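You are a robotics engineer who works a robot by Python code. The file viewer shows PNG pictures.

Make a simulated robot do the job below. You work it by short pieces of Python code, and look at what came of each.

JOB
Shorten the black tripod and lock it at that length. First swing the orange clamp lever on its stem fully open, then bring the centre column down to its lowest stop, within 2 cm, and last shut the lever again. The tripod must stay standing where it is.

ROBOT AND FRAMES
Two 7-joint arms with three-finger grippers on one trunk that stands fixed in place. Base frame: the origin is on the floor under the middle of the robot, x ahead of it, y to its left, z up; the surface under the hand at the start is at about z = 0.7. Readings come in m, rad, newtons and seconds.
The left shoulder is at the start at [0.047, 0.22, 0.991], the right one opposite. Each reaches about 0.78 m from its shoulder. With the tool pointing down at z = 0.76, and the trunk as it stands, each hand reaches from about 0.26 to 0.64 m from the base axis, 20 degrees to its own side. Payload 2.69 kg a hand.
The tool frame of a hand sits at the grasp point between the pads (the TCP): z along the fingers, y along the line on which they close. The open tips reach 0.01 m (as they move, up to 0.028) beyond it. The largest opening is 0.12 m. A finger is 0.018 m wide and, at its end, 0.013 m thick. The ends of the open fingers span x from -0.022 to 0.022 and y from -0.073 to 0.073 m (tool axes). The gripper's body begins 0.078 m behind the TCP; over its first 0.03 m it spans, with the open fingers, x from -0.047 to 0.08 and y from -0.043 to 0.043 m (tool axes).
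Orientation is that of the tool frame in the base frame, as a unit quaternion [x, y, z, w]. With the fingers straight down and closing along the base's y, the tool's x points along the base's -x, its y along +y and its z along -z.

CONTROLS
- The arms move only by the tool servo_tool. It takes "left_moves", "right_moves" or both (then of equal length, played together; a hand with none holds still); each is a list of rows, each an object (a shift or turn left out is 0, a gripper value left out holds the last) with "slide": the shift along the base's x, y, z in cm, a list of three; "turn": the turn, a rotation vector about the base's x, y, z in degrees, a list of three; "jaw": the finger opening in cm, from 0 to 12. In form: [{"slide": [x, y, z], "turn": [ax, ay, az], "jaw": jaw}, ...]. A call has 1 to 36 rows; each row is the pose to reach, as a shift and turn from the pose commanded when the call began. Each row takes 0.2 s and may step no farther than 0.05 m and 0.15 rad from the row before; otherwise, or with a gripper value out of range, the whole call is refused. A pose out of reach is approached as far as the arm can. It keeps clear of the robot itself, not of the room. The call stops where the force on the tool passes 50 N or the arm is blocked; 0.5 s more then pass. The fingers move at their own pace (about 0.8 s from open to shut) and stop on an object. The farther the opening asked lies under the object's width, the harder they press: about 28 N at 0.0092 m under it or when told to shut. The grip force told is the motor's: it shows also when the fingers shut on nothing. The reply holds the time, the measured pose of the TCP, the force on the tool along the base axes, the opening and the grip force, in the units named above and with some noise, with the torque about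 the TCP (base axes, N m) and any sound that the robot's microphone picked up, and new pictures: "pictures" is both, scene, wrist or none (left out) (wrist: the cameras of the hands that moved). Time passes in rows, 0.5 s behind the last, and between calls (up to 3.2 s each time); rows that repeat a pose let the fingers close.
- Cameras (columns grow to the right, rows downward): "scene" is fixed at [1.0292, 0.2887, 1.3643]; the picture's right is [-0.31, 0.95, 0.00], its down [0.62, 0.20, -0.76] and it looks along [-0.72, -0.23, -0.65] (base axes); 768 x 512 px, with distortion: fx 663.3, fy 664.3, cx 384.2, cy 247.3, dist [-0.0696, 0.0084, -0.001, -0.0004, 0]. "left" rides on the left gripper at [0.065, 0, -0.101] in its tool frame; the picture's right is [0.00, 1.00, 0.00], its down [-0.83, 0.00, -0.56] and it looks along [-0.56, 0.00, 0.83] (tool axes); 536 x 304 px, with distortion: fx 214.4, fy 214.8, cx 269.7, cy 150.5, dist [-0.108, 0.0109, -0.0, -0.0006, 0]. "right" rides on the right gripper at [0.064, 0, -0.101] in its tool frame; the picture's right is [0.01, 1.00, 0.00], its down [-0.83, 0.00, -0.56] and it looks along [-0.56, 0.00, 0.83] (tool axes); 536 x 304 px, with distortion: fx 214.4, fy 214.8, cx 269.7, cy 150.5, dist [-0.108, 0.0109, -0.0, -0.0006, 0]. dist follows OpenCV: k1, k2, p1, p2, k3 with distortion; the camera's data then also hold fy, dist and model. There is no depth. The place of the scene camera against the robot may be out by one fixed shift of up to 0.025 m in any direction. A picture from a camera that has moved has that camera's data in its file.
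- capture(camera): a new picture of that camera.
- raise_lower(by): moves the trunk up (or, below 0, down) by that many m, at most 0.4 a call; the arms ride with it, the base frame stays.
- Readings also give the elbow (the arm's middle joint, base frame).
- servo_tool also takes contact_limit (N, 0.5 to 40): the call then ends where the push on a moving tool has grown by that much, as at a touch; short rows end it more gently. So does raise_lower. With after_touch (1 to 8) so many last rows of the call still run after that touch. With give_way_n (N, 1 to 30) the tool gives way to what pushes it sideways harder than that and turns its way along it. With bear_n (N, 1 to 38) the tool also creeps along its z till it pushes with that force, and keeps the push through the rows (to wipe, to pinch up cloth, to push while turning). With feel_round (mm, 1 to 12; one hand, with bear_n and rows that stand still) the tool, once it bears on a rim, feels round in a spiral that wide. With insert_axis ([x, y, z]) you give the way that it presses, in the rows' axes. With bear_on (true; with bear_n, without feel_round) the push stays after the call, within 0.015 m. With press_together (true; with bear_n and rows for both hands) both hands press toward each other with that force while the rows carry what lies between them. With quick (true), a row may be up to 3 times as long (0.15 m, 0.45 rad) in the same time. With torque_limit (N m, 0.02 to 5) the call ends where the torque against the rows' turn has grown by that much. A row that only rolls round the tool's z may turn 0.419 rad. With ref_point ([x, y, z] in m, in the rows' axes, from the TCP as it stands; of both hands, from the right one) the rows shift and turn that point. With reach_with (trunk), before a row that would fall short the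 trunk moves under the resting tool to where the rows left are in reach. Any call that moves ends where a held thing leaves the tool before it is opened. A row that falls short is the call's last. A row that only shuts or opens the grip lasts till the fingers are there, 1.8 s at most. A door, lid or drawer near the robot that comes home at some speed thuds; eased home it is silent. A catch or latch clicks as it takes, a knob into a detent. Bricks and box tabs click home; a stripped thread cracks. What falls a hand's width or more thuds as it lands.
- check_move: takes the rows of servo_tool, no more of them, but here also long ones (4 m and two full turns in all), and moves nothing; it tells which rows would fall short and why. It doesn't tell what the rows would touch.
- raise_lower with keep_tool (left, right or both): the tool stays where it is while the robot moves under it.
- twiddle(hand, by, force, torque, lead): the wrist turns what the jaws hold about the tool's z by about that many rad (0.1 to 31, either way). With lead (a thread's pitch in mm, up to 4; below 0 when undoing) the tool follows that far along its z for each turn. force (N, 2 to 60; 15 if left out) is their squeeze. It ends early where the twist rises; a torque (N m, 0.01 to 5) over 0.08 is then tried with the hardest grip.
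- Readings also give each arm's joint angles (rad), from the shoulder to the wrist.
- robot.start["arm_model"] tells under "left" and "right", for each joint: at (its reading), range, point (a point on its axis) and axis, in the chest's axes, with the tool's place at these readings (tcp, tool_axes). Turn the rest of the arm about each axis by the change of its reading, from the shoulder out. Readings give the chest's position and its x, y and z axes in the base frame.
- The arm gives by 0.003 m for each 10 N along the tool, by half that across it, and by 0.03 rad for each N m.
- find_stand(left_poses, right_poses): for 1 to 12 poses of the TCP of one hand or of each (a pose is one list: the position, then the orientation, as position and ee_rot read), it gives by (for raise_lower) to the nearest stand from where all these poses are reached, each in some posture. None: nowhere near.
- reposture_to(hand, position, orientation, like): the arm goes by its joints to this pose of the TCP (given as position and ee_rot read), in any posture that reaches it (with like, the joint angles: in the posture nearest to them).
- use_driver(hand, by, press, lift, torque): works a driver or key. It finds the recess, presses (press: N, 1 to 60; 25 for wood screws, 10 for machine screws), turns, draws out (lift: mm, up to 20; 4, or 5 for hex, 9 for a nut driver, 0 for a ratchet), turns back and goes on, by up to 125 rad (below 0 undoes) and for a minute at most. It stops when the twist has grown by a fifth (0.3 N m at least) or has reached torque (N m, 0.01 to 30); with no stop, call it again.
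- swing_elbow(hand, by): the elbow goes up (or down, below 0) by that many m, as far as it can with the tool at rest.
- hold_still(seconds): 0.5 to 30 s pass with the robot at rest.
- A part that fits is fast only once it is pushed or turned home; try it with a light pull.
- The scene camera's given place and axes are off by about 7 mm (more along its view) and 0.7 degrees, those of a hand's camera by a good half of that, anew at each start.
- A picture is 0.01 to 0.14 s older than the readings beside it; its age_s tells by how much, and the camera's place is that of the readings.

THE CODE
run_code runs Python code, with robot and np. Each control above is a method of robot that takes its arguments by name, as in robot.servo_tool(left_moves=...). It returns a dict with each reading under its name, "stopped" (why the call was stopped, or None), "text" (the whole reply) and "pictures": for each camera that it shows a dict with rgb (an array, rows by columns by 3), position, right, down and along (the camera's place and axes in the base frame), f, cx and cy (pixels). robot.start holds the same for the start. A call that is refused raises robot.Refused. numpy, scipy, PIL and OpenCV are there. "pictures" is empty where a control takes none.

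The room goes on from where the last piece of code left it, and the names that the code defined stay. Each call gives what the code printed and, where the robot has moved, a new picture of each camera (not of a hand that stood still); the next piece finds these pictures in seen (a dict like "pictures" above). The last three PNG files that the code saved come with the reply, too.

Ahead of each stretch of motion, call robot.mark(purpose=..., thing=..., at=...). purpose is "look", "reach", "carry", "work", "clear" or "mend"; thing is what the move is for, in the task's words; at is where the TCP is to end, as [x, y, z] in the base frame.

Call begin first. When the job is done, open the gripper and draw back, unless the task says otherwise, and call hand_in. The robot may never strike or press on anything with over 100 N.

Request:
begin()

```text
The code runs in /workdir/runs/start0.
time_s: 0.0
left_position: [0.3138, 0.4052, 0.9558]
left_ee_rot: [0.0, 1.0, 0.0, 0.0]
left_contact_force: [0.6, -0.4, -0.1]
left_torque: [0.01, -0.01, -0.01]
left_width: 0.12
left_grip_force: 0.1
left_joint angles: [2.96, -0.311, -1.175, 1.888, 0.696, -1.335, -1.274]
left_elbow: [0.2191, 0.1572, 1.2195]
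right_position: [0.3865, -0.3072, 1.0088]
right_ee_rot: [-0.001, 1.0, 0.0, 0.0]
right_contact_force: [-1.1, -0.1, -0.2]
right_torque: [-0.01, 0.01, -0.02]
right_width: 0.1202
right_grip_force: 0.0
right_joint angles: [2.752, 0.979, 1.368, 1.637, 2.03, 1.965, -2.433]
right_elbow: [0.1873, -0.4486, 1.1137]
trunk travel left (down, up): [-0.36, 0.078]
chest position: [0.0305, -0.0003, 0.9994]
chest axes: [[0.9109, 0.0004, -0.4127], [-0.0004, 1.0, 0.0], [0.4127, 0.0002, 0.9109]]
at 0 s; pictures: scene, right, left
```

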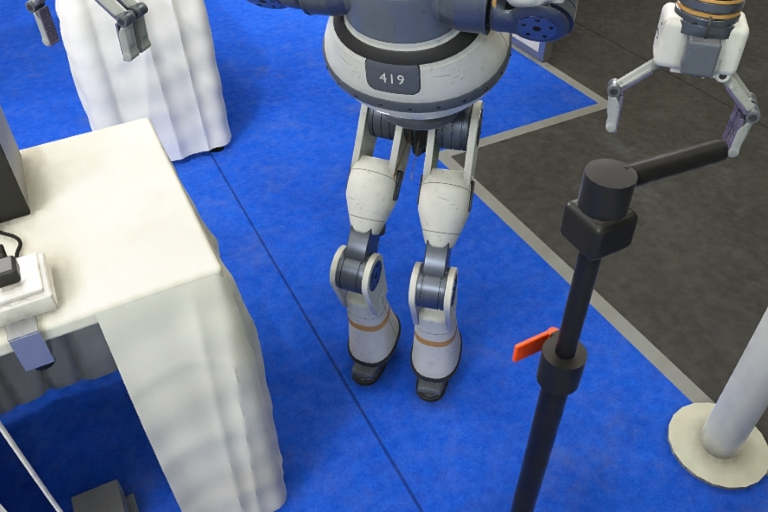

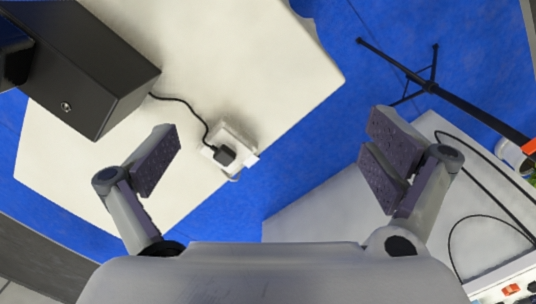

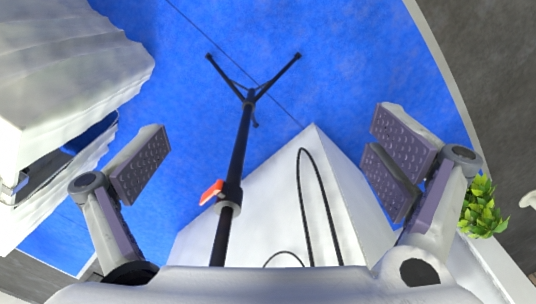

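```python
from PIL import Image
import cv2, json
s=robot.start
for k,v in s.items():
    if k!='pictures' and k!='text': print(k, v)
for c,p in s['pictures'].items():
    print(c,{k:v for k,v in p.items() if k!='rgb'})
def crop(p,box,sc,name):
    im=Image.fromarray(p['rgb']).crop(box); im=im.resize((im.width*sc,im.height*sc),Image.LANCZOS); im.save(name)
crop(s['pictures']['scene'],(480,290,640,420),6,'a.png')
crop(s['pictures']['left'],(170,150,290,270),7,'b.png')
crop(s['pictures']['right'],(336,10,536,200),5,'c.png')
```

```text
stopped None
time_s 0.0
left_position [0.3138, 0.4052, 0.9558]
left_ee_rot [0.0, 1.0, 0.0, 0.0]
left_contact_force [0.6, -0.4, -0.1]
left_torque [0.01, -0.01, -0.01]
left_width 0.12
left_grip_force 0.1
left_joint angles [2.96, -0.311, -1.175, 1.888, 0.696, -1.335, -1.274]
left_elbow [0.2191, 0.1572, 1.2195]
right_position [0.3865, -0.3072, 1.0088]
right_ee_rot [-0.001, 1.0, 0.0, 0.0]
right_contact_force [-1.1, -0.1, -0.2]
right_torque [-0.01, 0.01, -0.02]
right_width 0.1202
right_grip_force 0.0
right_joint angles [2.752, 0.979, 1.368, 1.637, 2.03, 1.965, -2.433]
right_elbow [0.1873, -0.4486, 1.1137]
trunk travel left (down, up) [-0.36, 0.078]
chest position [0.0305, -0.0003, 0.9994]
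chest axes [[0.9109, 0.0004, -0.4127], [-0.0004, 1.0, 0.0], [0.4127, 0.0002, 0.9109]]
arm_model {'left': {'at': [2.96008, -0.31119, -1.17391, 1.88845, 0.69639, -1.33465, -1.27374], 'range': [[-1.15192, 2.96706], [-0.40143, 2.56563], [-2.56563, 2.56563], [0.03491, 2.51327], [-2.86234, 2.86234], [-2.00713, 2.00713], [-3.00197, 3.00197]], 'point': [[0.02, 0.1542, 0.0], [0.02, 0.2202, 0.0], [0.035, 0.1935, 0.0818], [0.0823, 0.1559, 0.2785], [0.1213, 0.2354, 0.2974], [0.1864, 0.4053, 0.28], [0.2091, 0.4054, 0.23]], 'axis': [[0.0, -1.0, 0.0], [-0.9836, 0.0, 0.1806], [-0.1719, 0.3062, -0.9363], [-0.8857, 0.368, 0.2829], [-0.3559, -0.9297, 0.0949], [0.8706, -0.293, 0.3951], [-0.4134, -0.0003, 0.9106]], 'slides': [False, False, False, False, False, False, False], 'tcp': [0.2775, 0.4054, 0.0794], 'tool_axes': [[-0.9106, 0.0002, -0.4134], [0.0001, 1.0, 0.0004], [0.4134, 0.0003, -0.9106]]}, 'right': {'at': [2.75169, 0.97861, 1.36869, 1.63782, 2.02999, 1.96576, -2.43264], 'range': [[-1.15192, 2.96706], [-0.40143, 2.56563], [-2.56563, 2.56563], [0.03491, 2.51327], [-2.86234, 2.86234], [-2.00713, 2.00713], [-3.00197, 3.00197]], 'point': [[0.02, -0.1542, 0.0], [0.02, -0.2202, 0.0], [0.0385, -0.2927, 0.0451], [0.0958, -0.4464, 0.1695], [0.1439, -0.4171, 0.2403], [0.2315, -0.3072, 0.3572], [0.2542, -0.3072, 0.3071]], 'axis': [[0.0, -1.0, 0.0], [0.9249, 0.0, -0.3801], [0.2122, -0.8297, 0.5163], [-0.8428, 0.112, 0.5264], [0.4792, 0.6012, 0.6395], [-0.593, 0.7589, -0.269], [0.4128, -0.0003, -0.9108]], 'slides': [False, False, False, False, False, False, False], 'tcp': [0.3225, -0.3072, 0.1565], 'tool_axes': [[-0.9108, -0.0002, -0.4128], [-0.0001, 1.0, -0.0004], [0.4128, -0.0003, -0.9108]]}}
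scene {'position': array([1.0292, 0.2887, 1.3643]), 'right': array([-0.3106,  0.9505,  0.    ]), 'down': array([ 0.6215,  0.2031, -0.7567]), 'along': array([-0.7193, -0.235 , -0.6538]), 'f': 663.3, 'cx': 384.2, 'cy': 247.3, 'fy': 664.3, 'dist': array([-0.0696,  0.0084, -0.001 , -0.0004,  0.    ]), 'model': 'radial', 'age_s': 0.093}
right {'position': array([ 0.3231, -0.307 ,  1.1105]), 'right': array([-0.0063,  1.    , -0.0015]), 'down': array([0.8303, 0.0061, 0.5572]), 'along': array([ 0.5572,  0.0022, -0.8304]), 'f': 214.4, 'cx': 269.7, 'cy': 150.5, 'fy': 214.8, 'dist': array([-0.108 ,  0.0109, -0.    , -0.0006,  0.    ]), 'model': 'radial', 'age_s': 0.09}
left {'position': array([0.251 , 0.4043, 1.0578]), 'right': array([2.2e-03, 1.0e+00, 1.0e-04]), 'down': array([ 0.8313, -0.0019,  0.5558]), 'along': array([ 0.5558, -0.0011, -0.8313]), 'f': 214.4, 'cx': 269.7, 'cy': 150.5, 'fy': 214.8, 'dist': array([-0.108 ,  0.0109, -0.    , -0.0006,  0.    ]), 'model': 'radial', 'age_s': 0.074}
at 0 s; pictures: a.png, b.png, c.png
```

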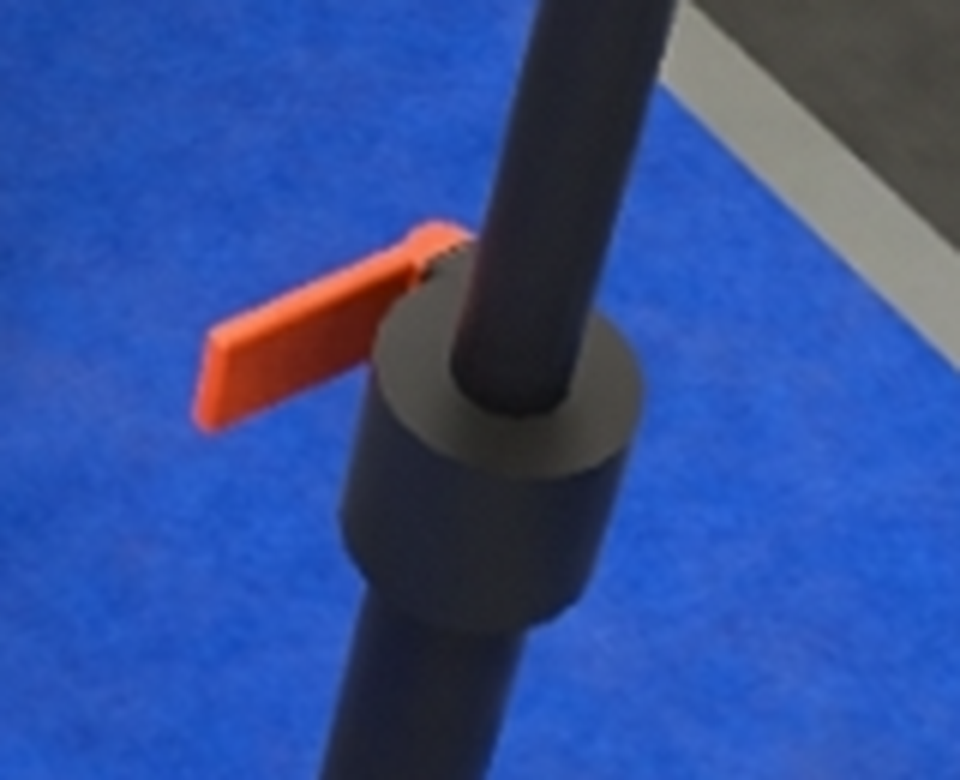

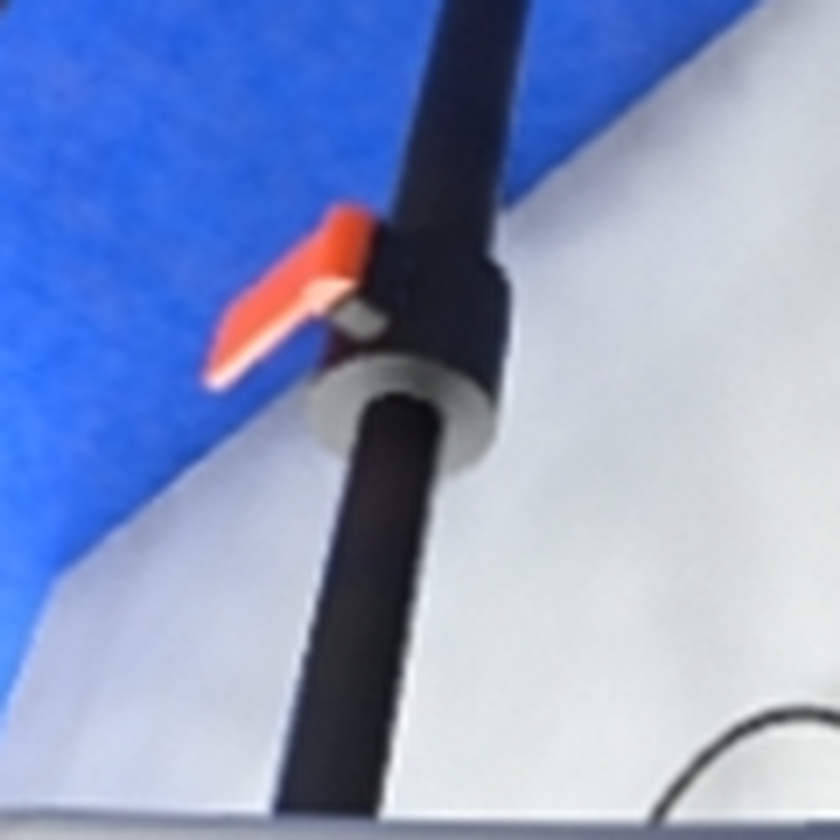

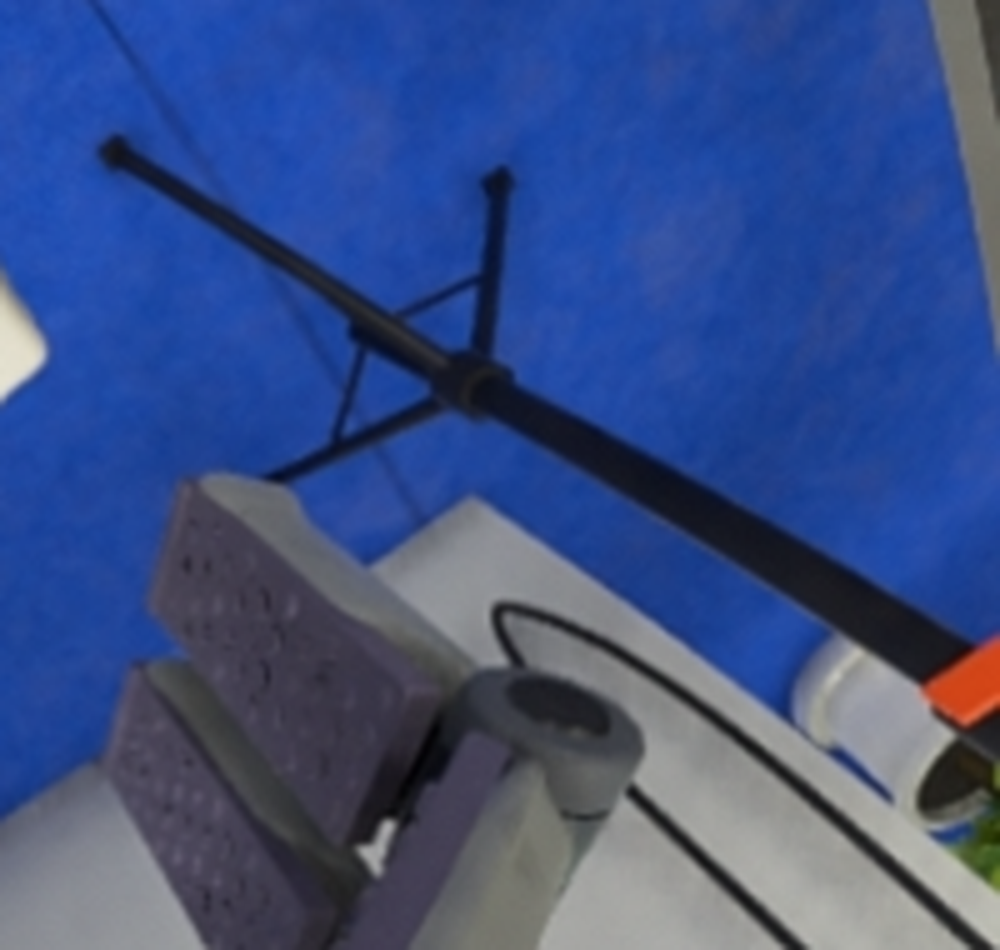

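```python
from scipy.spatial.transform import Rotation as R
from scipy.optimize import least_squares
np.set_printoptions(precision=4,suppress=True)
def KK(p): return np.array([[p['f'],0,p['cx']],[0,p['fy'],p['cy']],[0,0,1.]])
def ray(p,uv):
    x=cv2.undistortPointsIter(np.array([[uv]],float),KK(p),np.array(p['dist'],float),None,None,(cv2.TERM_CRITERIA_COUNT,50,0))[0,0]
    d=x[0]*np.array(p['right'])+x[1]*np.array(p['down'])+np.array(p['along'])
    return np.array(p['position'],float),d/np.linalg.norm(d)
def proj(p,X):
    X=np.atleast_2d(X)-np.array(p['position']); M=np.array([p['right'],p['down'],p['along']])
    return cv2.projectPoints((X@M.T).astype(float),np.zeros(3),np.zeros(3),KK(p),np.array(p['dist'],float))[0][:,0]
def tri(*obs):
    A=np.zeros((3,3));b=np.zeros(3);rs=[ray(p,uv) for p,uv in obs]
    for o,d in rs:
        M=np.eye(3)-np.outer(d,d);A+=M;b+=M@o
    X=np.linalg.solve(A,b)
    return X,[round(float(np.linalg.norm(np.cross(X-o,d))),4) for o,d in rs]
def atz(p,uv,z):
    o,d=ray(p,uv);return o+d*(z-o[2])/d[2]
S0,L0,R0=[s['pictures'][k] for k in('scene','left','right')]
print('collar top',tri((S0,(564.7,350.3)),(L0,(226.9,208.8))))
print('tip top',tri((S0,(516.2,345.3)),(L0,(199.9,204.2))))
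print('tip top',tri((S0,(516.2,345.3)),(L0,(199.9,204.2)),(R0,(528,154))))
print('tip top LR',tri((L0,(199.9,204.2)),(R0,(528,154))))
print('tip bot',tri((S0,(514,360.5)),(L0,(201.5,194)),(R0,(520.5,147.5))))
print('pivot top',tri((S0,(552.8,329.2)),(L0,(216.6,191.2))))
print('foot1',tri((L0,(208,56)),(R0,(358.5,40))),atz(L0,(208,56),0.01))
print('foot2',tri((L0,(298.5,56)),(R0,(435.5,46))),atz(L0,(298.5,56),0.01))
print('foot3',atz(L0,(256,125),0.01))
print('hub',tri((L0,(249,103)),(R0,(431,87))))
crop(S0,(540,120,768,290),5,'a.png')
crop(L0,(170,30,350,280),4,'b.png')
```

```text
collar top (array([0.5285, 0.3307, 0.8174]), [0.0014, 0.0014])
tip top (array([0.5293, 0.2806, 0.8075]), [0.0027, 0.0027])
tip top (array([0.5358, 0.2755, 0.7995]), [0.0113, 0.0046, 0.0118])
tip top LR (array([0.5458, 0.2754, 0.7899]), [0.002, 0.002])
tip bot (array([0.5345, 0.275 , 0.7756]), [0.0096, 0.0026, 0.0101])
pivot top (array([0.4951, 0.3158, 0.81  ]), [0.0025, 0.0025])
foot1 (array([0.4243, 0.1166, 0.0076]), [0.0008, 0.0008]) [0.4231 0.1172 0.01  ]
foot2 (array([ 0.4264,  0.5388, -0.0033]), [0.0027, 0.0027]) [0.4268 0.5375 0.01  ]
foot3 [0.7843 0.3285 0.01  ]
hub (array([0.5418, 0.3292, 0.321 ]), [0.0046, 0.0046])
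at 0 s; pictures: a.png, b.png
```

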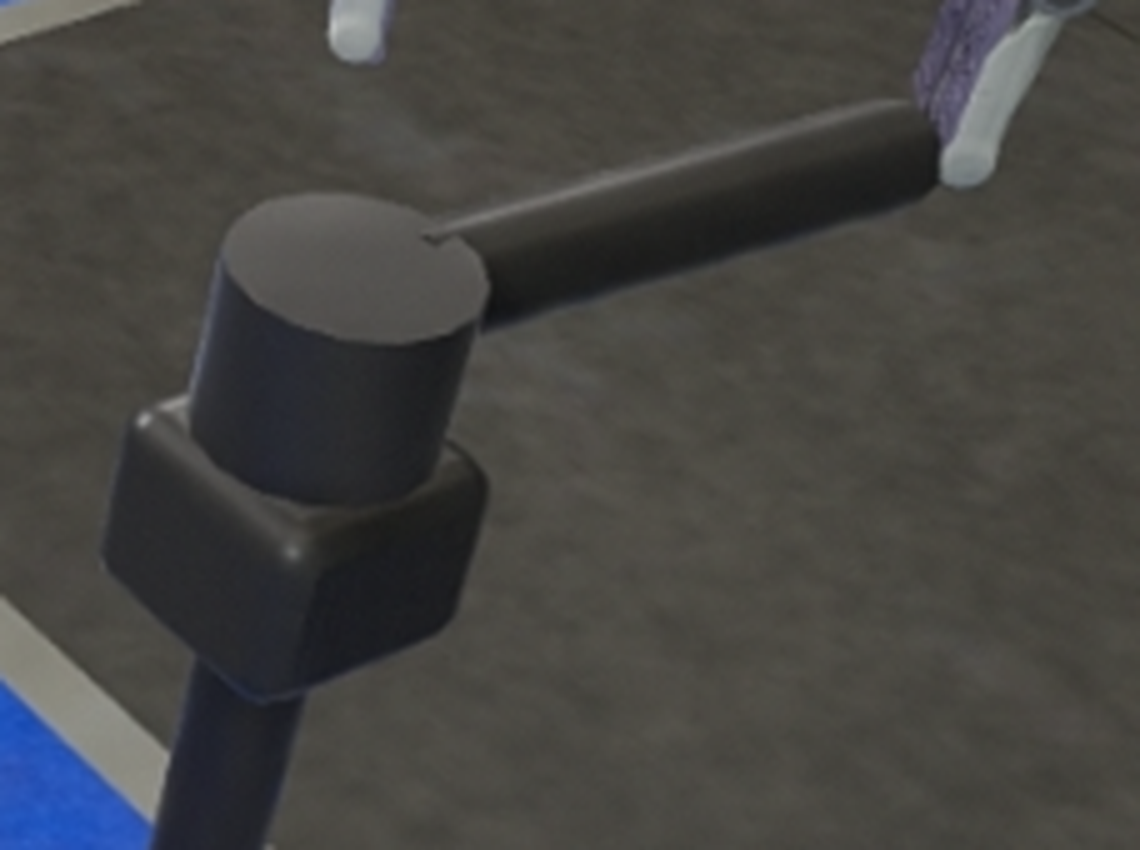

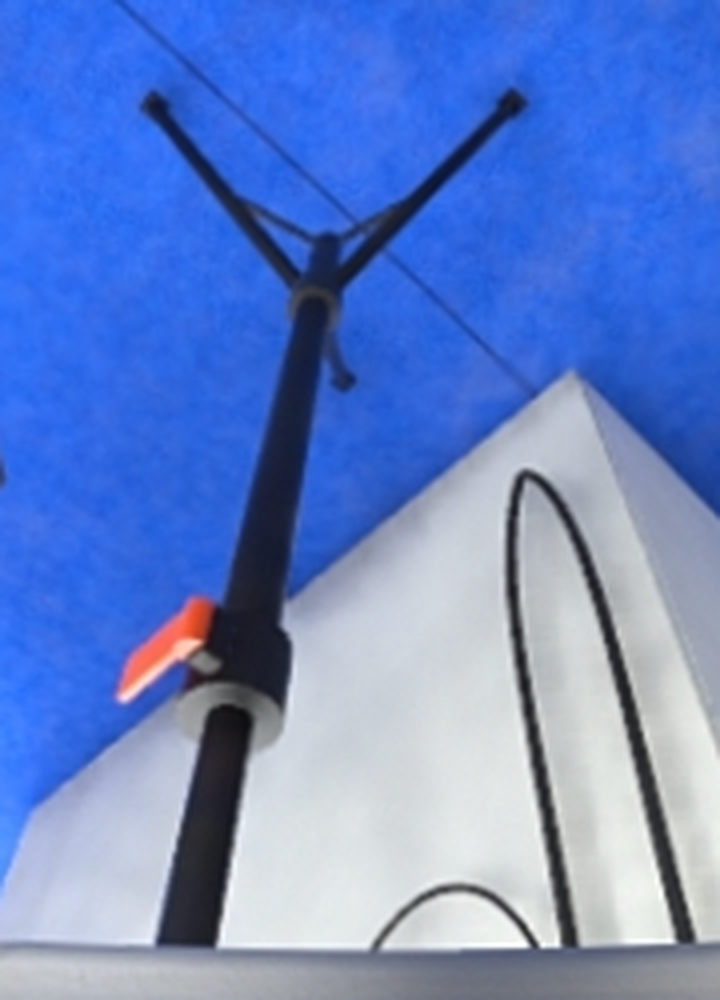

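```python
def cap(c,n=6):
    ps=[]
    for i in range(n):
        r=robot.capture(camera=c); ps.append(r['pictures'][c])
    p=dict(ps[-1]); p['rgb']=np.mean([q['rgb'] for q in ps],0).round().astype(np.uint8)
    for k in('position','right','down','along'): p[k]=np.mean([q[k] for q in ps],0)
    return p
S0,L0,R0=cap('scene'),cap('left'),cap('right')
def grid(p,box,sc,name,pts=None,gam=0.7,step=10,lines=None):
    im=p['rgb'][box[1]:box[3],box[0]:box[2]]
    im=(255*(im/255.)**gam).astype(np.uint8)
    im=cv2.resize(im,None,fx=sc,fy=sc,interpolation=cv2.INTER_CUBIC)
    f=lambda u,v:(int(round((u-box[0]+.5)*sc-.5)),int(round((v-box[1]+.5)*sc-.5)))
    for u in range(-(-box[0]//step)*step,box[2],step):
        x=f(u,0)[0];cv2.line(im,(x,0),(x,8),(255,255,0),1);cv2.putText(im,str(u),(x-12,20),0,0.4,(255,255,0),1)
        for v in range(-(-box[1]//step)*step,box[3],step): cv2.circle(im,f(u,v),1,(255,255,0),-1)
    for v in range(-(-box[1]//step)*step,box[3],step):
        y=f(0,v)[1];cv2.putText(im,str(v),(2,y+4),0,0.4,(255,255,0),1)
    if pts is not None:
        for u,v in proj(p,np.array(pts)): cv2.circle(im,f(u,v),3,(0,255,0),-1)
    if lines is not None:
        for l in lines:
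            l=np.array(l)
            if ((l-p['position'])@p['along']).min()<0.01: continue
            q=np.array([f(u,v) for u,v in np.clip(proj(p,l),-1e4,1e4)],np.int32); cv2.polylines(im,[q],False,(0,255,0),1,cv2.LINE_AA)
    Image.fromarray(im).save(name)
pl=np.array(s['left_position']);pr=np.array(s['right_position'])
tips=lambda p:[p+[0,-.0665,-.01],p+[.013,.0665,-.01],p+[-.013,.0665,-.01]]
grid(S0,(590,60,768,170),6,'a.png',tips(pl))
grid(S0,(10,0,170,80),6,'b.png',tips(pr))
grid(R0,(486,115,536,175),14,'c.png')
print(proj(S0,tips(pl)),proj(S0,tips(pr)))
print(L0['position'],R0['position'])
```

```text
[[612.324  147.4186]
 [730.4648 173.949 ]
 [728.8077 161.8277]] [[ 58.539   51.8877]
 [137.6442  68.7465]
 [149.3969  59.9919]]
[0.251  0.4043 1.0578] [ 0.3231 -0.307   1.1105]
at 0 s; pictures: a.png, b.png, c.png
```

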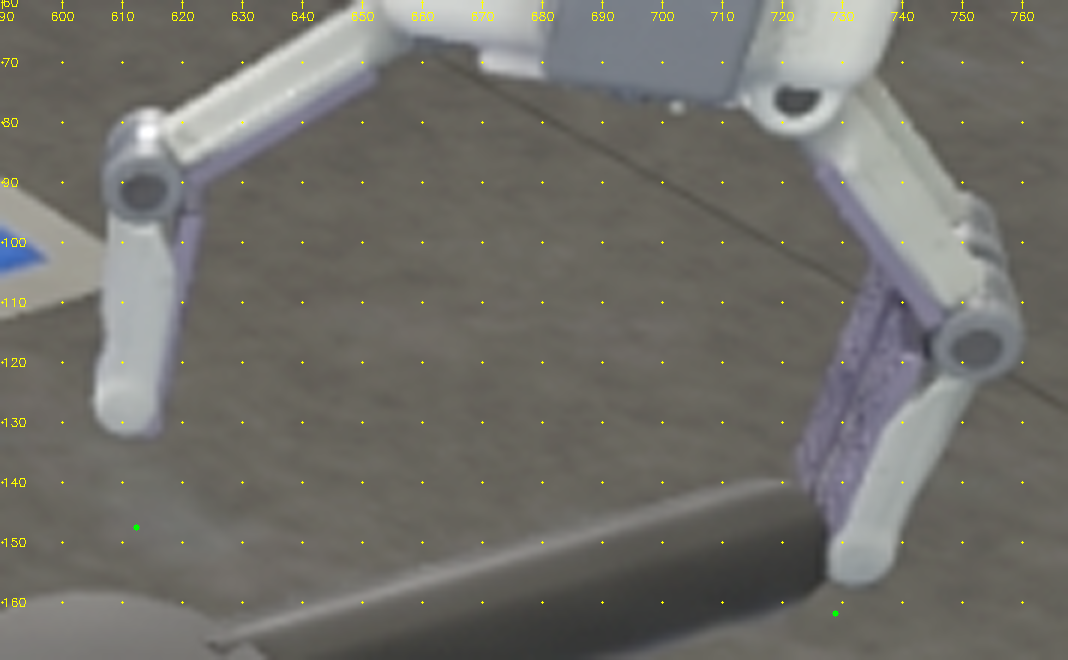

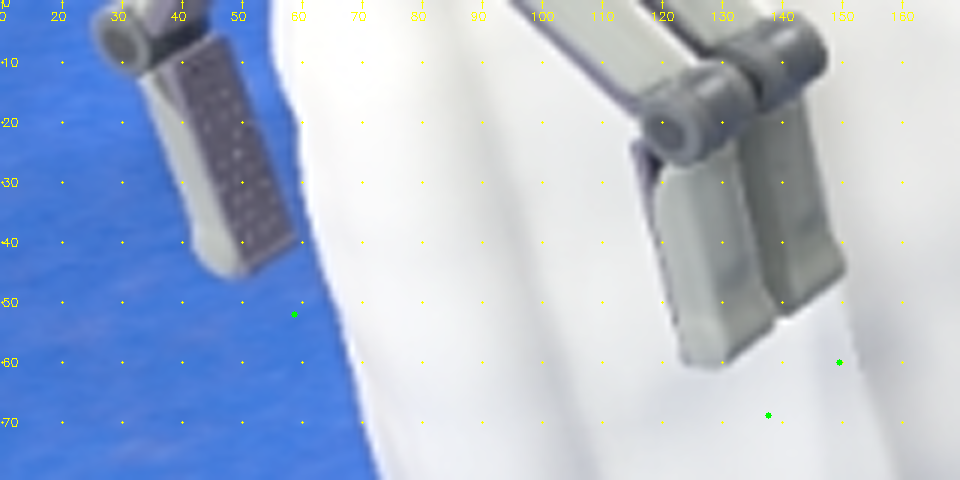

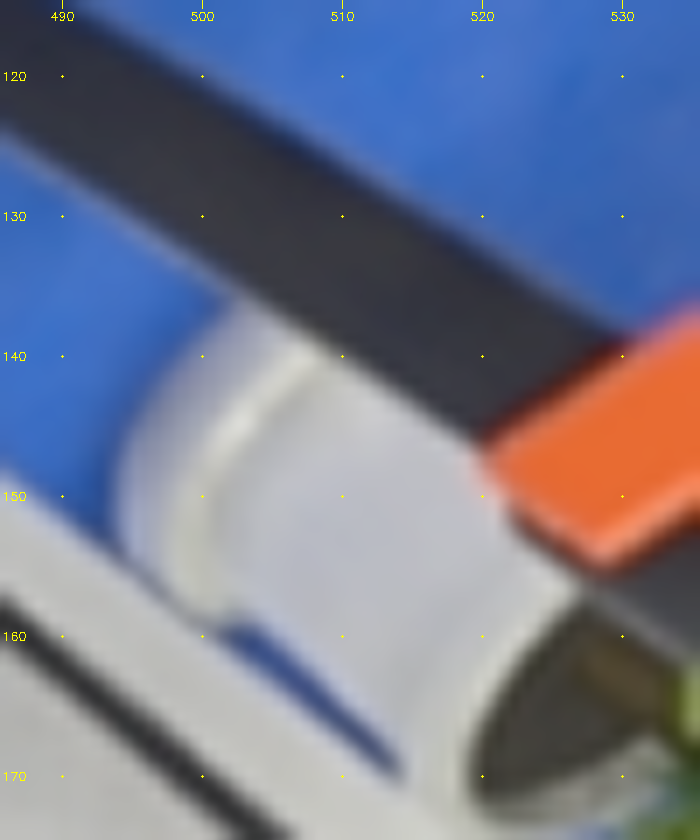

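```python
def adj(p,d):
    q=dict(p);r=R.from_rotvec(d[3:6]);q['position']=np.array(p['position'])+d[:3]
    for k in('right','down','along'): q[k]=r.apply(np.array(p[k]))
    return q
known=[(pl+[.009,-.06,-.01],(616,132)),(pl+[.022,.0665,-.01],(732.5,157)),
       (pr+[.009,-.06,-.01],(50.5,45.5)),(pr+[-.009,-.06,-.01],(59,39.5)),(pr+[.022,.06,-.01],(123.5,60.5))]
def res(x):
    S=adj(S0,x[:6]);L=adj(L0,x[6:12]);Rr=adj(R0,x[12:18])
    cx,cy,zc=x[18:21];tip=x[21:24];zb=x[24];piv=np.r_[x[25:27],tip[2]];rf,af=x[27:29]
    o=[x[:3]/.015,x[3:6]/.008,x[6:9]/.003,x[9:12]/.005,x[12:15]/.003,x[15:18]/.005]
    for X,uv in known:o.append((proj(S,X)[0]-uv)/1.5)
    C=np.array([cx,cy,zc]);tb=np.r_[tip[:2],zb]
    ft=[np.array([cx+rf*np.cos(af+k*2.0944),cy+rf*np.sin(af+k*2.0944),.01]) for k in range(3)]
    for P,X,uv in[(S,C,(564.7,350.3)),(L,C,(226.9,208.8)),(S,tip,(516,345.3)),(L,tip,(199.9,204.6)),(Rr,tip,(528.7,154.7)),
                  (S,tb,(513.8,361.5)),(L,tb,(201.7,194)),(Rr,tb,(520.3,147.5)),(S,piv,(552.8,329.4)),(L,piv,(216.6,191.2)),
                  (L,ft[0],(255.3,124.7)),(L,ft[1],(297.7,55.3)),(L,ft[2],(208,55.6)),(Rr,ft[1],(435.3,45.8)),(Rr,ft[2],(358.3,40))]:
        o.append((proj(P,X)[0]-uv)/.8)
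    return np.concatenate(o)
x0=np.r_[np.zeros(18),.545,.328,.8,.545,.275,.79,.765,.51,.31,.24,0]
f=least_squares(res,x0);x=f.x
print(f.cost,x[:6],x[6:12],x[12:18],x[18:],sep='\n')
dS=x[:6].copy();S=adj(S0,dS);L=adj(L0,x[6:12]);C=x[18:21].copy()
def onaxis(p,uv,c=None):
    c=C if c is None else c
    zs=np.linspace(.3,1.3,2001);q=proj(p,np.c_[np.full_like(zs,c[0]),np.full_like(zs,c[1]),zs]);e=np.linalg.norm(q-uv,axis=1);return zs[e.argmin()],e.min()
print('head top',onaxis(S,(610.5,173.3)),'cyl base',onaxis(S,(602.5,205)))
grid(S,(545,130,740,275),6,'a.png',gam=.55)
grid(S,(500,305,610,410),9,'b.png',gam=.55)
grid(L,(190,170,255,230),15,'c.png',gam=.55)
```

```text
8.099364066809821
[ 0.0044  0.0006 -0.0165 -0.0095 -0.0056 -0.0123]
[-0.0002  0.0008 -0.001   0.003   0.0001  0.0022]
[-0.0009  0.0013  0.0019  0.0045 -0.0003  0.0012]
[0.5422 0.3304 0.8043 0.5423 0.2794 0.7954 0.769  0.5077 0.3153 0.2397
 0.0015]
head top (np.float64(1.031), np.float64(0.34958597355846405)) cyl base (np.float64(0.998), np.float64(0.2397238658404492))
at 0 s; pictures: a.png, b.png, c.png
```

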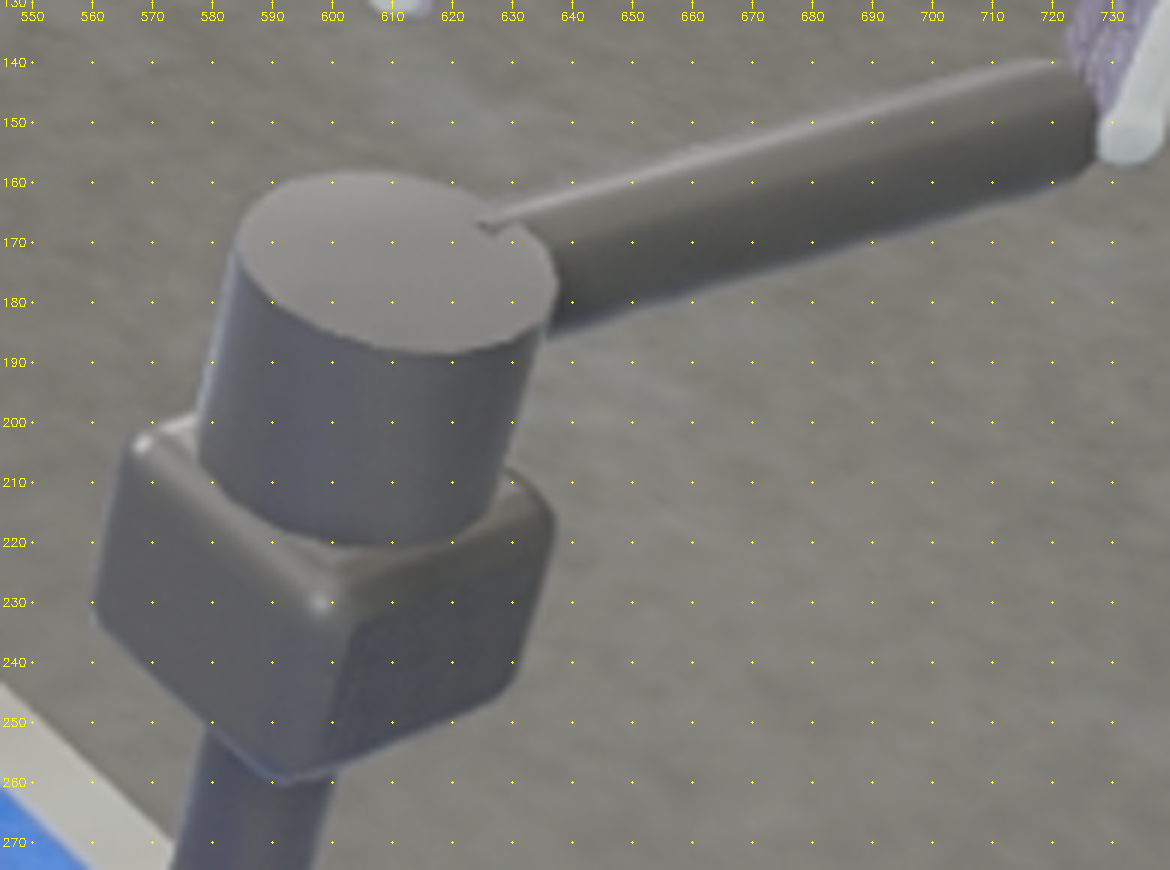

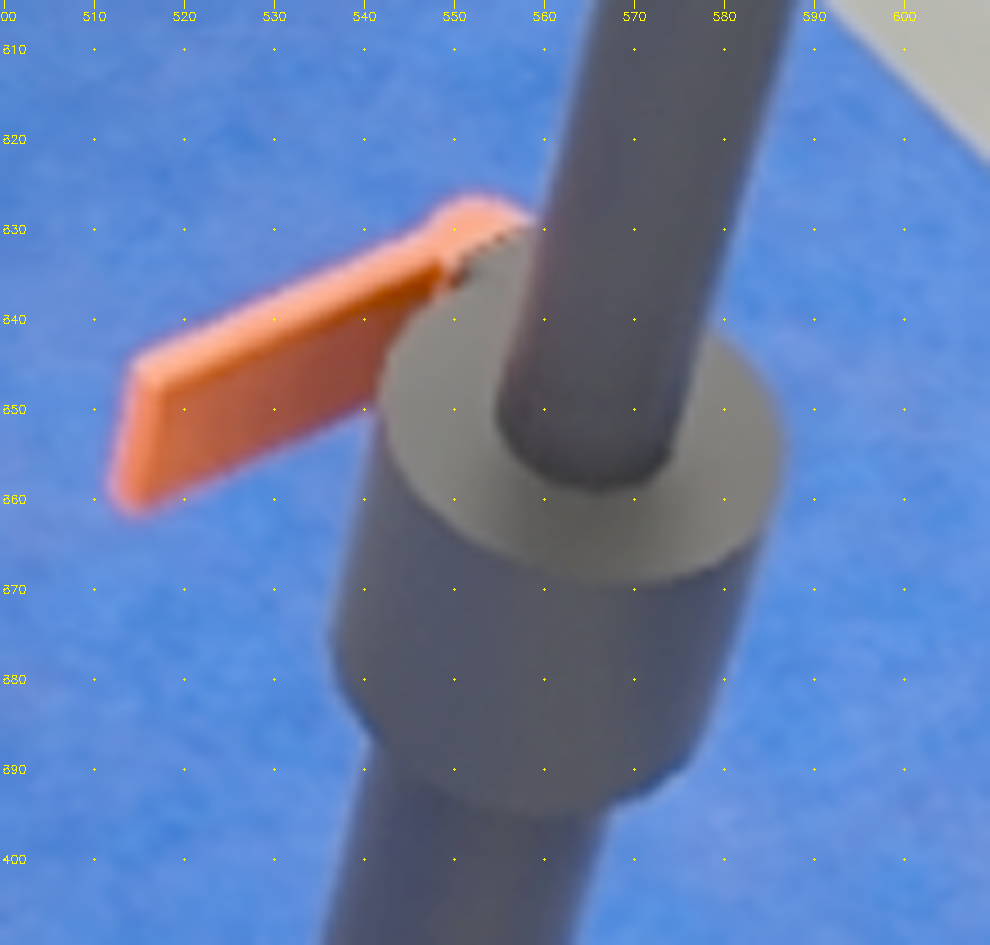

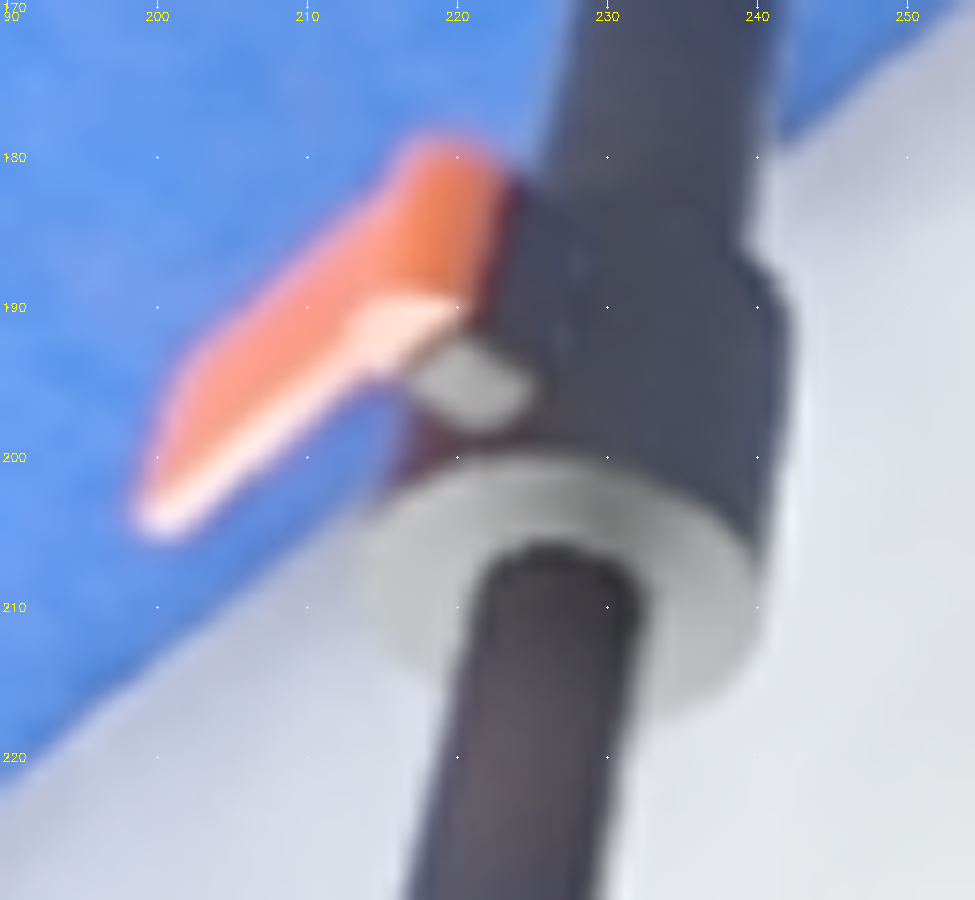

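```python
def u2(a): return np.array([np.cos(np.radians(a)),np.sin(np.radians(a)),0.])
Z=np.array([0,0,1.])
def rb(x):
    a,h1,h2,zt,zb=x;c=np.r_[C[:2],0];e1,e2=u2(a),u2(a+90);o=[]
    for s1,s2,z,uv in[(-1,-1,zt,(565,202.5)),(1,-1,zt,(600.5,232)),(1,1,zt,(638.5,214)),(-1,-1,zb,(559,233.5)),(1,-1,zb,(593,262.5)),(1,1,zb,(630.5,245))]:
        o.append(proj(S,c+s1*h1*e1+s2*h2*e2+z*Z)[0]-uv)
    return np.concatenate(o)
f=least_squares(rb,[45,.025,.025,1,.96]);print(f.x,f.cost)
print('handle end',atz(S,(722,150),1.023),atz(S,(722,150),1.04),atz(S,(722,150),1.05))
print([atz(S,uv,.7954) for uv in[(516,345.7),(553,330.5),(547,331.8)]],[atz(L,uv,.7954) for uv in[(200,204.6),(217,192),(213.5,193.7)]])
def circ(c,r,n=40): return [np.array(c)+r*u2(a) for a in np.linspace(0,360,n)]
def box(c,axes,h):
    c=np.array(c);ls=[]
    for i in range(3):
        j,k=(i+1)%3,(i+2)%3
        for sj in(-1,1):
            for sk in(-1,1):
                m=c+sj*h[j]*axes[j]+sk*h[k]*axes[k];ls.append([m+t*h[i]*axes[i] for t in np.linspace(-1,1,5)])
    return ls
a,h1,h2,zt,zb=f.x;c0=np.r_[C[:2],0]
piv=np.array([.5095,.3153,0])
W=[circ(c0+Z*.8043,.0245),circ(c0+Z*.8043,.0105),circ(c0+Z*.762,.0245),circ(c0+Z*1.031,.022),circ(c0+Z*zt,.022)]+box(c0+Z*(zt+zb)/2,[u2(a),u2(a+90),Z],[h1,h2,(zt-zb)/2])+[circ(piv+Z*.7954,.007)]+box(piv+u2(-47)*.025+Z*.7825,[u2(-47),u2(43),Z],[.025,.0025,.013])
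grid(S,(480,130,740,410),4,'a.png',gam=.55,lines=W,step=20)
grid(L,(190,170,255,230),15,'c.png',gam=.55,lines=W)
```

```text
[47.2795  0.0228  0.0224  0.9939  0.959 ] 1.586492869103622
handle end [0.4608 0.4286 1.023 ] [0.4908 0.4213 1.04  ] [0.5084 0.417  1.05  ]
[array([0.5425, 0.2794, 0.7954]), array([0.5089, 0.3154, 0.7954]), array([0.5127, 0.3092, 0.7954])] [array([0.5422, 0.2806, 0.7954]), array([0.5101, 0.3163, 0.7954]), array([0.5143, 0.3096, 0.7954])]
at 0 s; pictures: a.png, c.png
```

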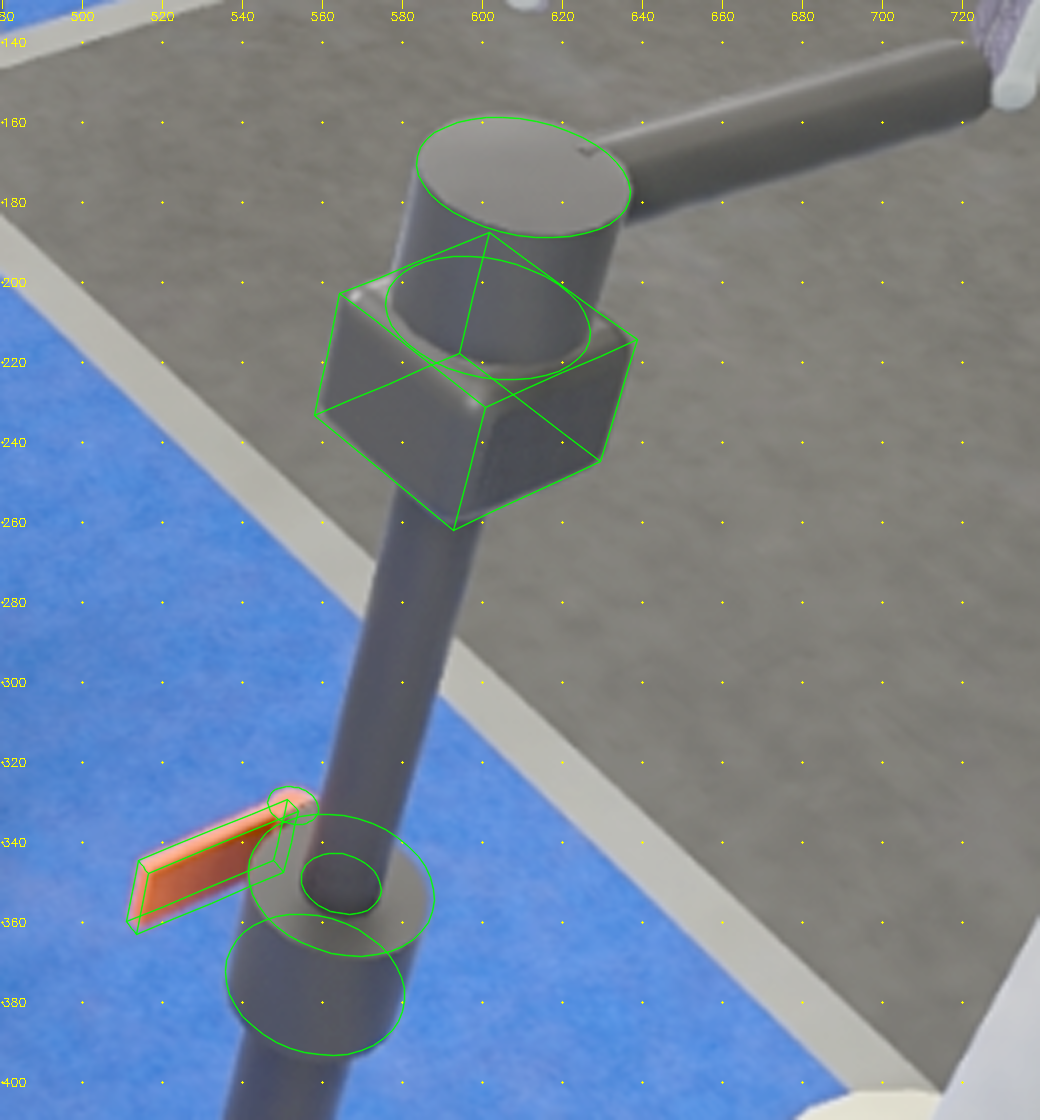

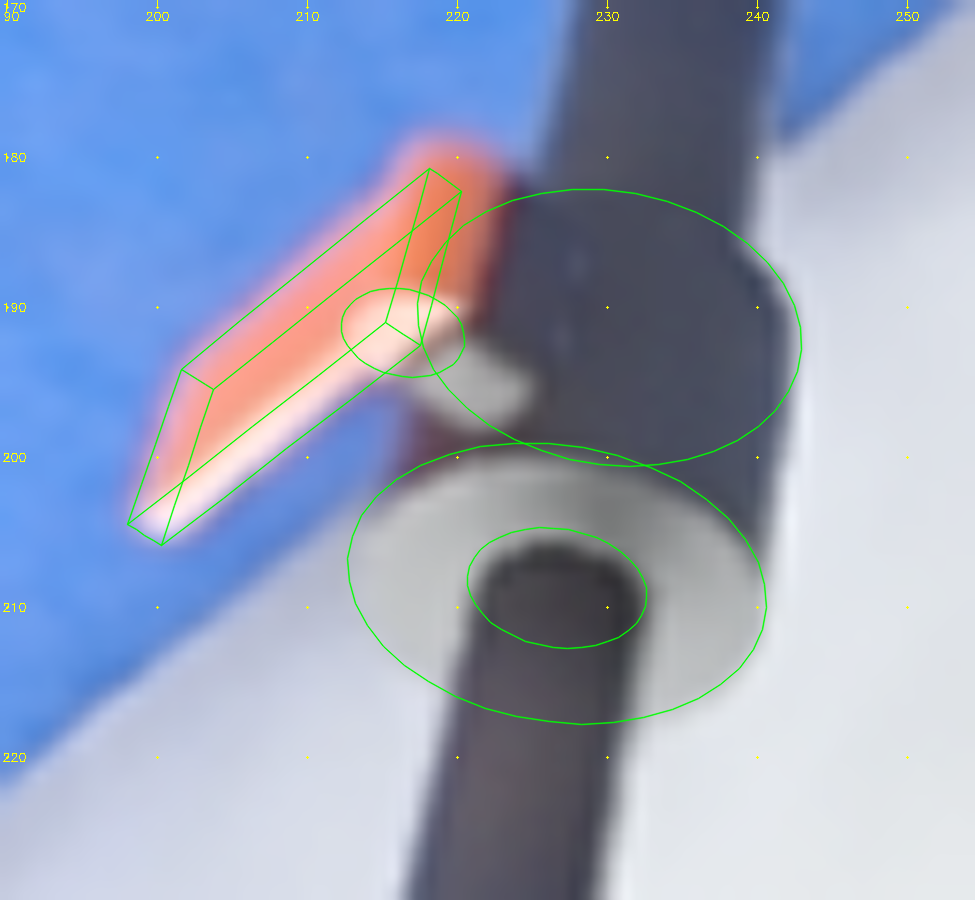

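```python
AM=s['arm_model']
def chest(r): return np.array(r['chest position']),np.array(r['chest axes']).T
def fk(h,q,ch):
    m=AM[h];Rm=np.eye(3);t=np.zeros(3);pts=[]
    for i in range(7):
        p=np.array(m['point'][i]);a=np.array(m['axis'][i]);a=a/np.linalg.norm(a)
        pts.append(Rm@p+t)
        Ri=R.from_rotvec(a*(q[i]-m['at'][i])).as_matrix()
        t=t+Rm@(p-Ri@p);Rm=Rm@Ri
    P=Rm@np.array(m['tcp'])+t;A=Rm@np.array(m['tool_axes']).T
    return ch[1]@P+ch[0],ch[1]@A,np.array([ch[1]@p+ch[0] for p in pts])
ch=chest(s)
print(fk('left',s['left_joint angles'],ch))
def ori(head,pitch,roll=0):
    # pitch: degrees down from level; roll 0 = as at the start (camera behind/below)
    return R.from_euler('z',head,degrees=True)*R.from_euler('y',-(90-pitch),degrees=True)*R.from_quat([0,1,0,0])*R.from_euler('z',roll,degrees=True)
tipP=np.array([.54,.285,.782])
for hd,pt in[(45,20),(45,45),(45,55),(45,65),(45,80),(75,15),(90,15),(105,15),(70,40),(90,45),(110,45),(133,60)]:
    o=ori(hd,pt);p=tipP-o.apply([0,0,.015])
    r=robot.find_stand(right_poses=[list(p)+list(o.as_quat())])
    print(hd,pt,r.get('by'),r['text'][:150])
```

```text
(array([0.3157, 0.4055, 0.9574]), array([[-1.0001, -0.0005,  0.0007],
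       [-0.0006,  1.    ,  0.0008],
       [-0.0007,  0.0008, -1.0001]]), array([[0.0487, 0.1539, 0.9911],
       [0.0486, 0.2199, 0.9911],
       [0.0961, 0.1932, 1.0595],
       [0.2203, 0.1558, 1.2191],
       [0.2636, 0.2353, 1.2203],
       [0.3155, 0.4053, 1.1778],
       [0.3156, 0.4054, 1.1229]]))
45 20 -0.2 by: -0.2
45 45 None by: None
45 55 None by: None
45 65 None by: None
45 80 None by: None
75 15 -0.2 by: -0.2
90 15 -0.2 by: -0.2
105 15 None by: None
70 40 -0.1 by: -0.1
90 45 None by: None
110 45 None by: None
133 60 None by: None
at 0 s; pictures: scene
```

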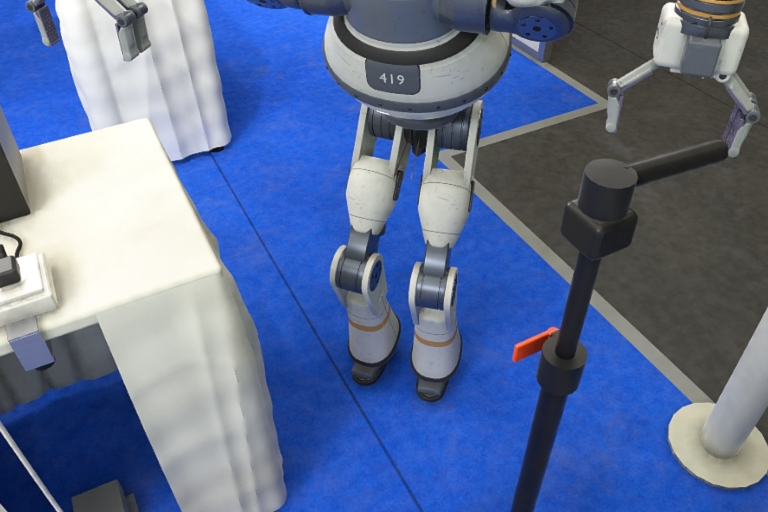

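```python
def ik(h,P,o,ch,q0,mar=0.04,reg=0.002):
    rg=np.array(AM[h]['range']);lo,hi=rg[:,0]+mar,rg[:,1]-mar;q0=np.clip(q0,lo+1e-4,hi-1e-4);M=o.as_matrix()
    def r(q):
        p,A,_=fk(h,q,ch);return np.r_[p-P,0.2*R.from_matrix(A@M.T).as_rotvec(),reg*(q-q0)]
    f=least_squares(r,q0,bounds=(lo,hi),max_nfev=40)
    return f.x,np.linalg.norm(f.fun[:6])
qR=np.array(s['right_joint angles']);qL=np.array(s['left_joint angles'])
def wrist_gap(h,Wp,ch,mar=0.03):
    rg=np.array(AM[h]['range'])[:4];lo,hi=rg[:,0]+mar,rg[:,1]-mar
    f=least_squares(lambda q:fk(h,np.r_[q,0,0,0],ch)[2][5]-Wp,[1.8,0,1.4,1],bounds=(lo,hi))
    return np.linalg.norm(f.fun),f.x
for dz in(0,-.1):
    c2=(ch[0]+[0,0,dz],ch[1])
    print('dz',dz)
    for pt in(0,15,30,45):
        out=[]
        for hd in(45,60,75,90):
            o=ori(hd,pt);g,q=wrist_gap('right',tipP-o.apply([0,0,.235]),c2);out.append('%d: %.3f q2 %.2f q4 %.2f'%(hd,g,q[1],q[3]))
        print(pt,out)
def row(p0,o0,p,o,jaw=None):
    d={'slide':[float(v) for v in (np.array(p)-p0)*100],'turn':[float(v) for v in (o*o0.inv()).as_rotvec(degrees=True)]}
    if jaw is not None:d['jaw']=float(jaw)
    return d
oR=R.from_quat(s['right_ee_rot']);oL=R.from_quat(s['left_ee_rot'])
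for hd,pt,rl in[(70,25,0),(70,25,90),(70,25,-90),(70,25,180),(70,35,0)]:
    o=ori(hd,pt,rl);p=tipP-o.apply([0,0,.015])
    print(hd,pt,rl,robot.find_stand(right_poses=[list(p)+list(o.as_quat())])['text'],robot.check_move(right_moves=[row(pr,oR,p,o)])['text'])
```

```text
dz 0
0 ['45: 0.000 q2 -0.23 q4 1.04', '60: 0.000 q2 -0.16 q4 0.95', '75: 0.000 q2 -0.26 q4 0.57', '90: 0.036 q2 -0.37 q4 0.20']
15 ['45: 0.000 q2 -0.21 q4 1.15', '60: 0.000 q2 -0.14 q4 1.08', '75: 0.000 q2 -0.19 q4 0.78', '90: 0.021 q2 -0.37 q4 0.26']
30 ['45: 0.000 q2 -0.27 q4 1.08', '60: 0.000 q2 -0.21 q4 1.01', '75: 0.000 q2 -0.26 q4 0.72', '90: 0.023 q2 -0.37 q4 0.35']
45 ['45: 0.010 q2 -0.37 q4 0.88', '60: 0.003 q2 -0.37 q4 0.73', '75: 0.014 q2 -0.37 q4 0.58', '90: 0.041 q2 -0.37 q4 0.46']
dz -0.1
0 ['45: 0.000 q2 -0.17 q4 1.29', '60: 0.000 q2 -0.09 q4 1.21', '75: 0.000 q2 -0.11 q4 0.95', '90: 0.009 q2 -0.37 q4 0.25']
15 ['45: 0.000 q2 -0.18 q4 1.30', '60: 0.000 q2 -0.10 q4 1.23', '75: 0.000 q2 -0.11 q4 0.98', '90: 0.004 q2 -0.37 q4 0.29']
30 ['45: 0.000 q2 -0.26 q4 1.15', '60: 0.000 q2 -0.19 q4 1.08', '75: 0.000 q2 -0.22 q4 0.82', '90: 0.016 q2 -0.37 q4 0.37']
45 ['45: 0.011 q2 -0.37 q4 0.87', '60: 0.004 q2 -0.37 q4 0.72', '75: 0.015 q2 -0.37 q4 0.57', '90: 0.042 q2 -0.37 q4 0.46']
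70 25 0 by: -0.2 right hand would fall short: row 1 (row 1: joint 7 at its end (1 is at the shoulder); short by 0.032 m and 0.087 rad; another posture of the arm reaches the last pose; with reach_with the robot looks for a place from which the rows are in reach)
70 25 90 by: -0.2 every row is in reach
70 25 -90 by: -0.2 every row is in reach
70 25 180 by: -0.2 every row is in reach
70 35 0 by: -0.1 right hand would fall short: row 1 (row 1: joint 7 at its end (1 is at the shoulder); short by 0.049 m and 0.122 rad; another posture of the arm reaches the last pose; with reach_with the robot looks for a place from which the rows are in reach)
at 0 s; pictures: scene
```

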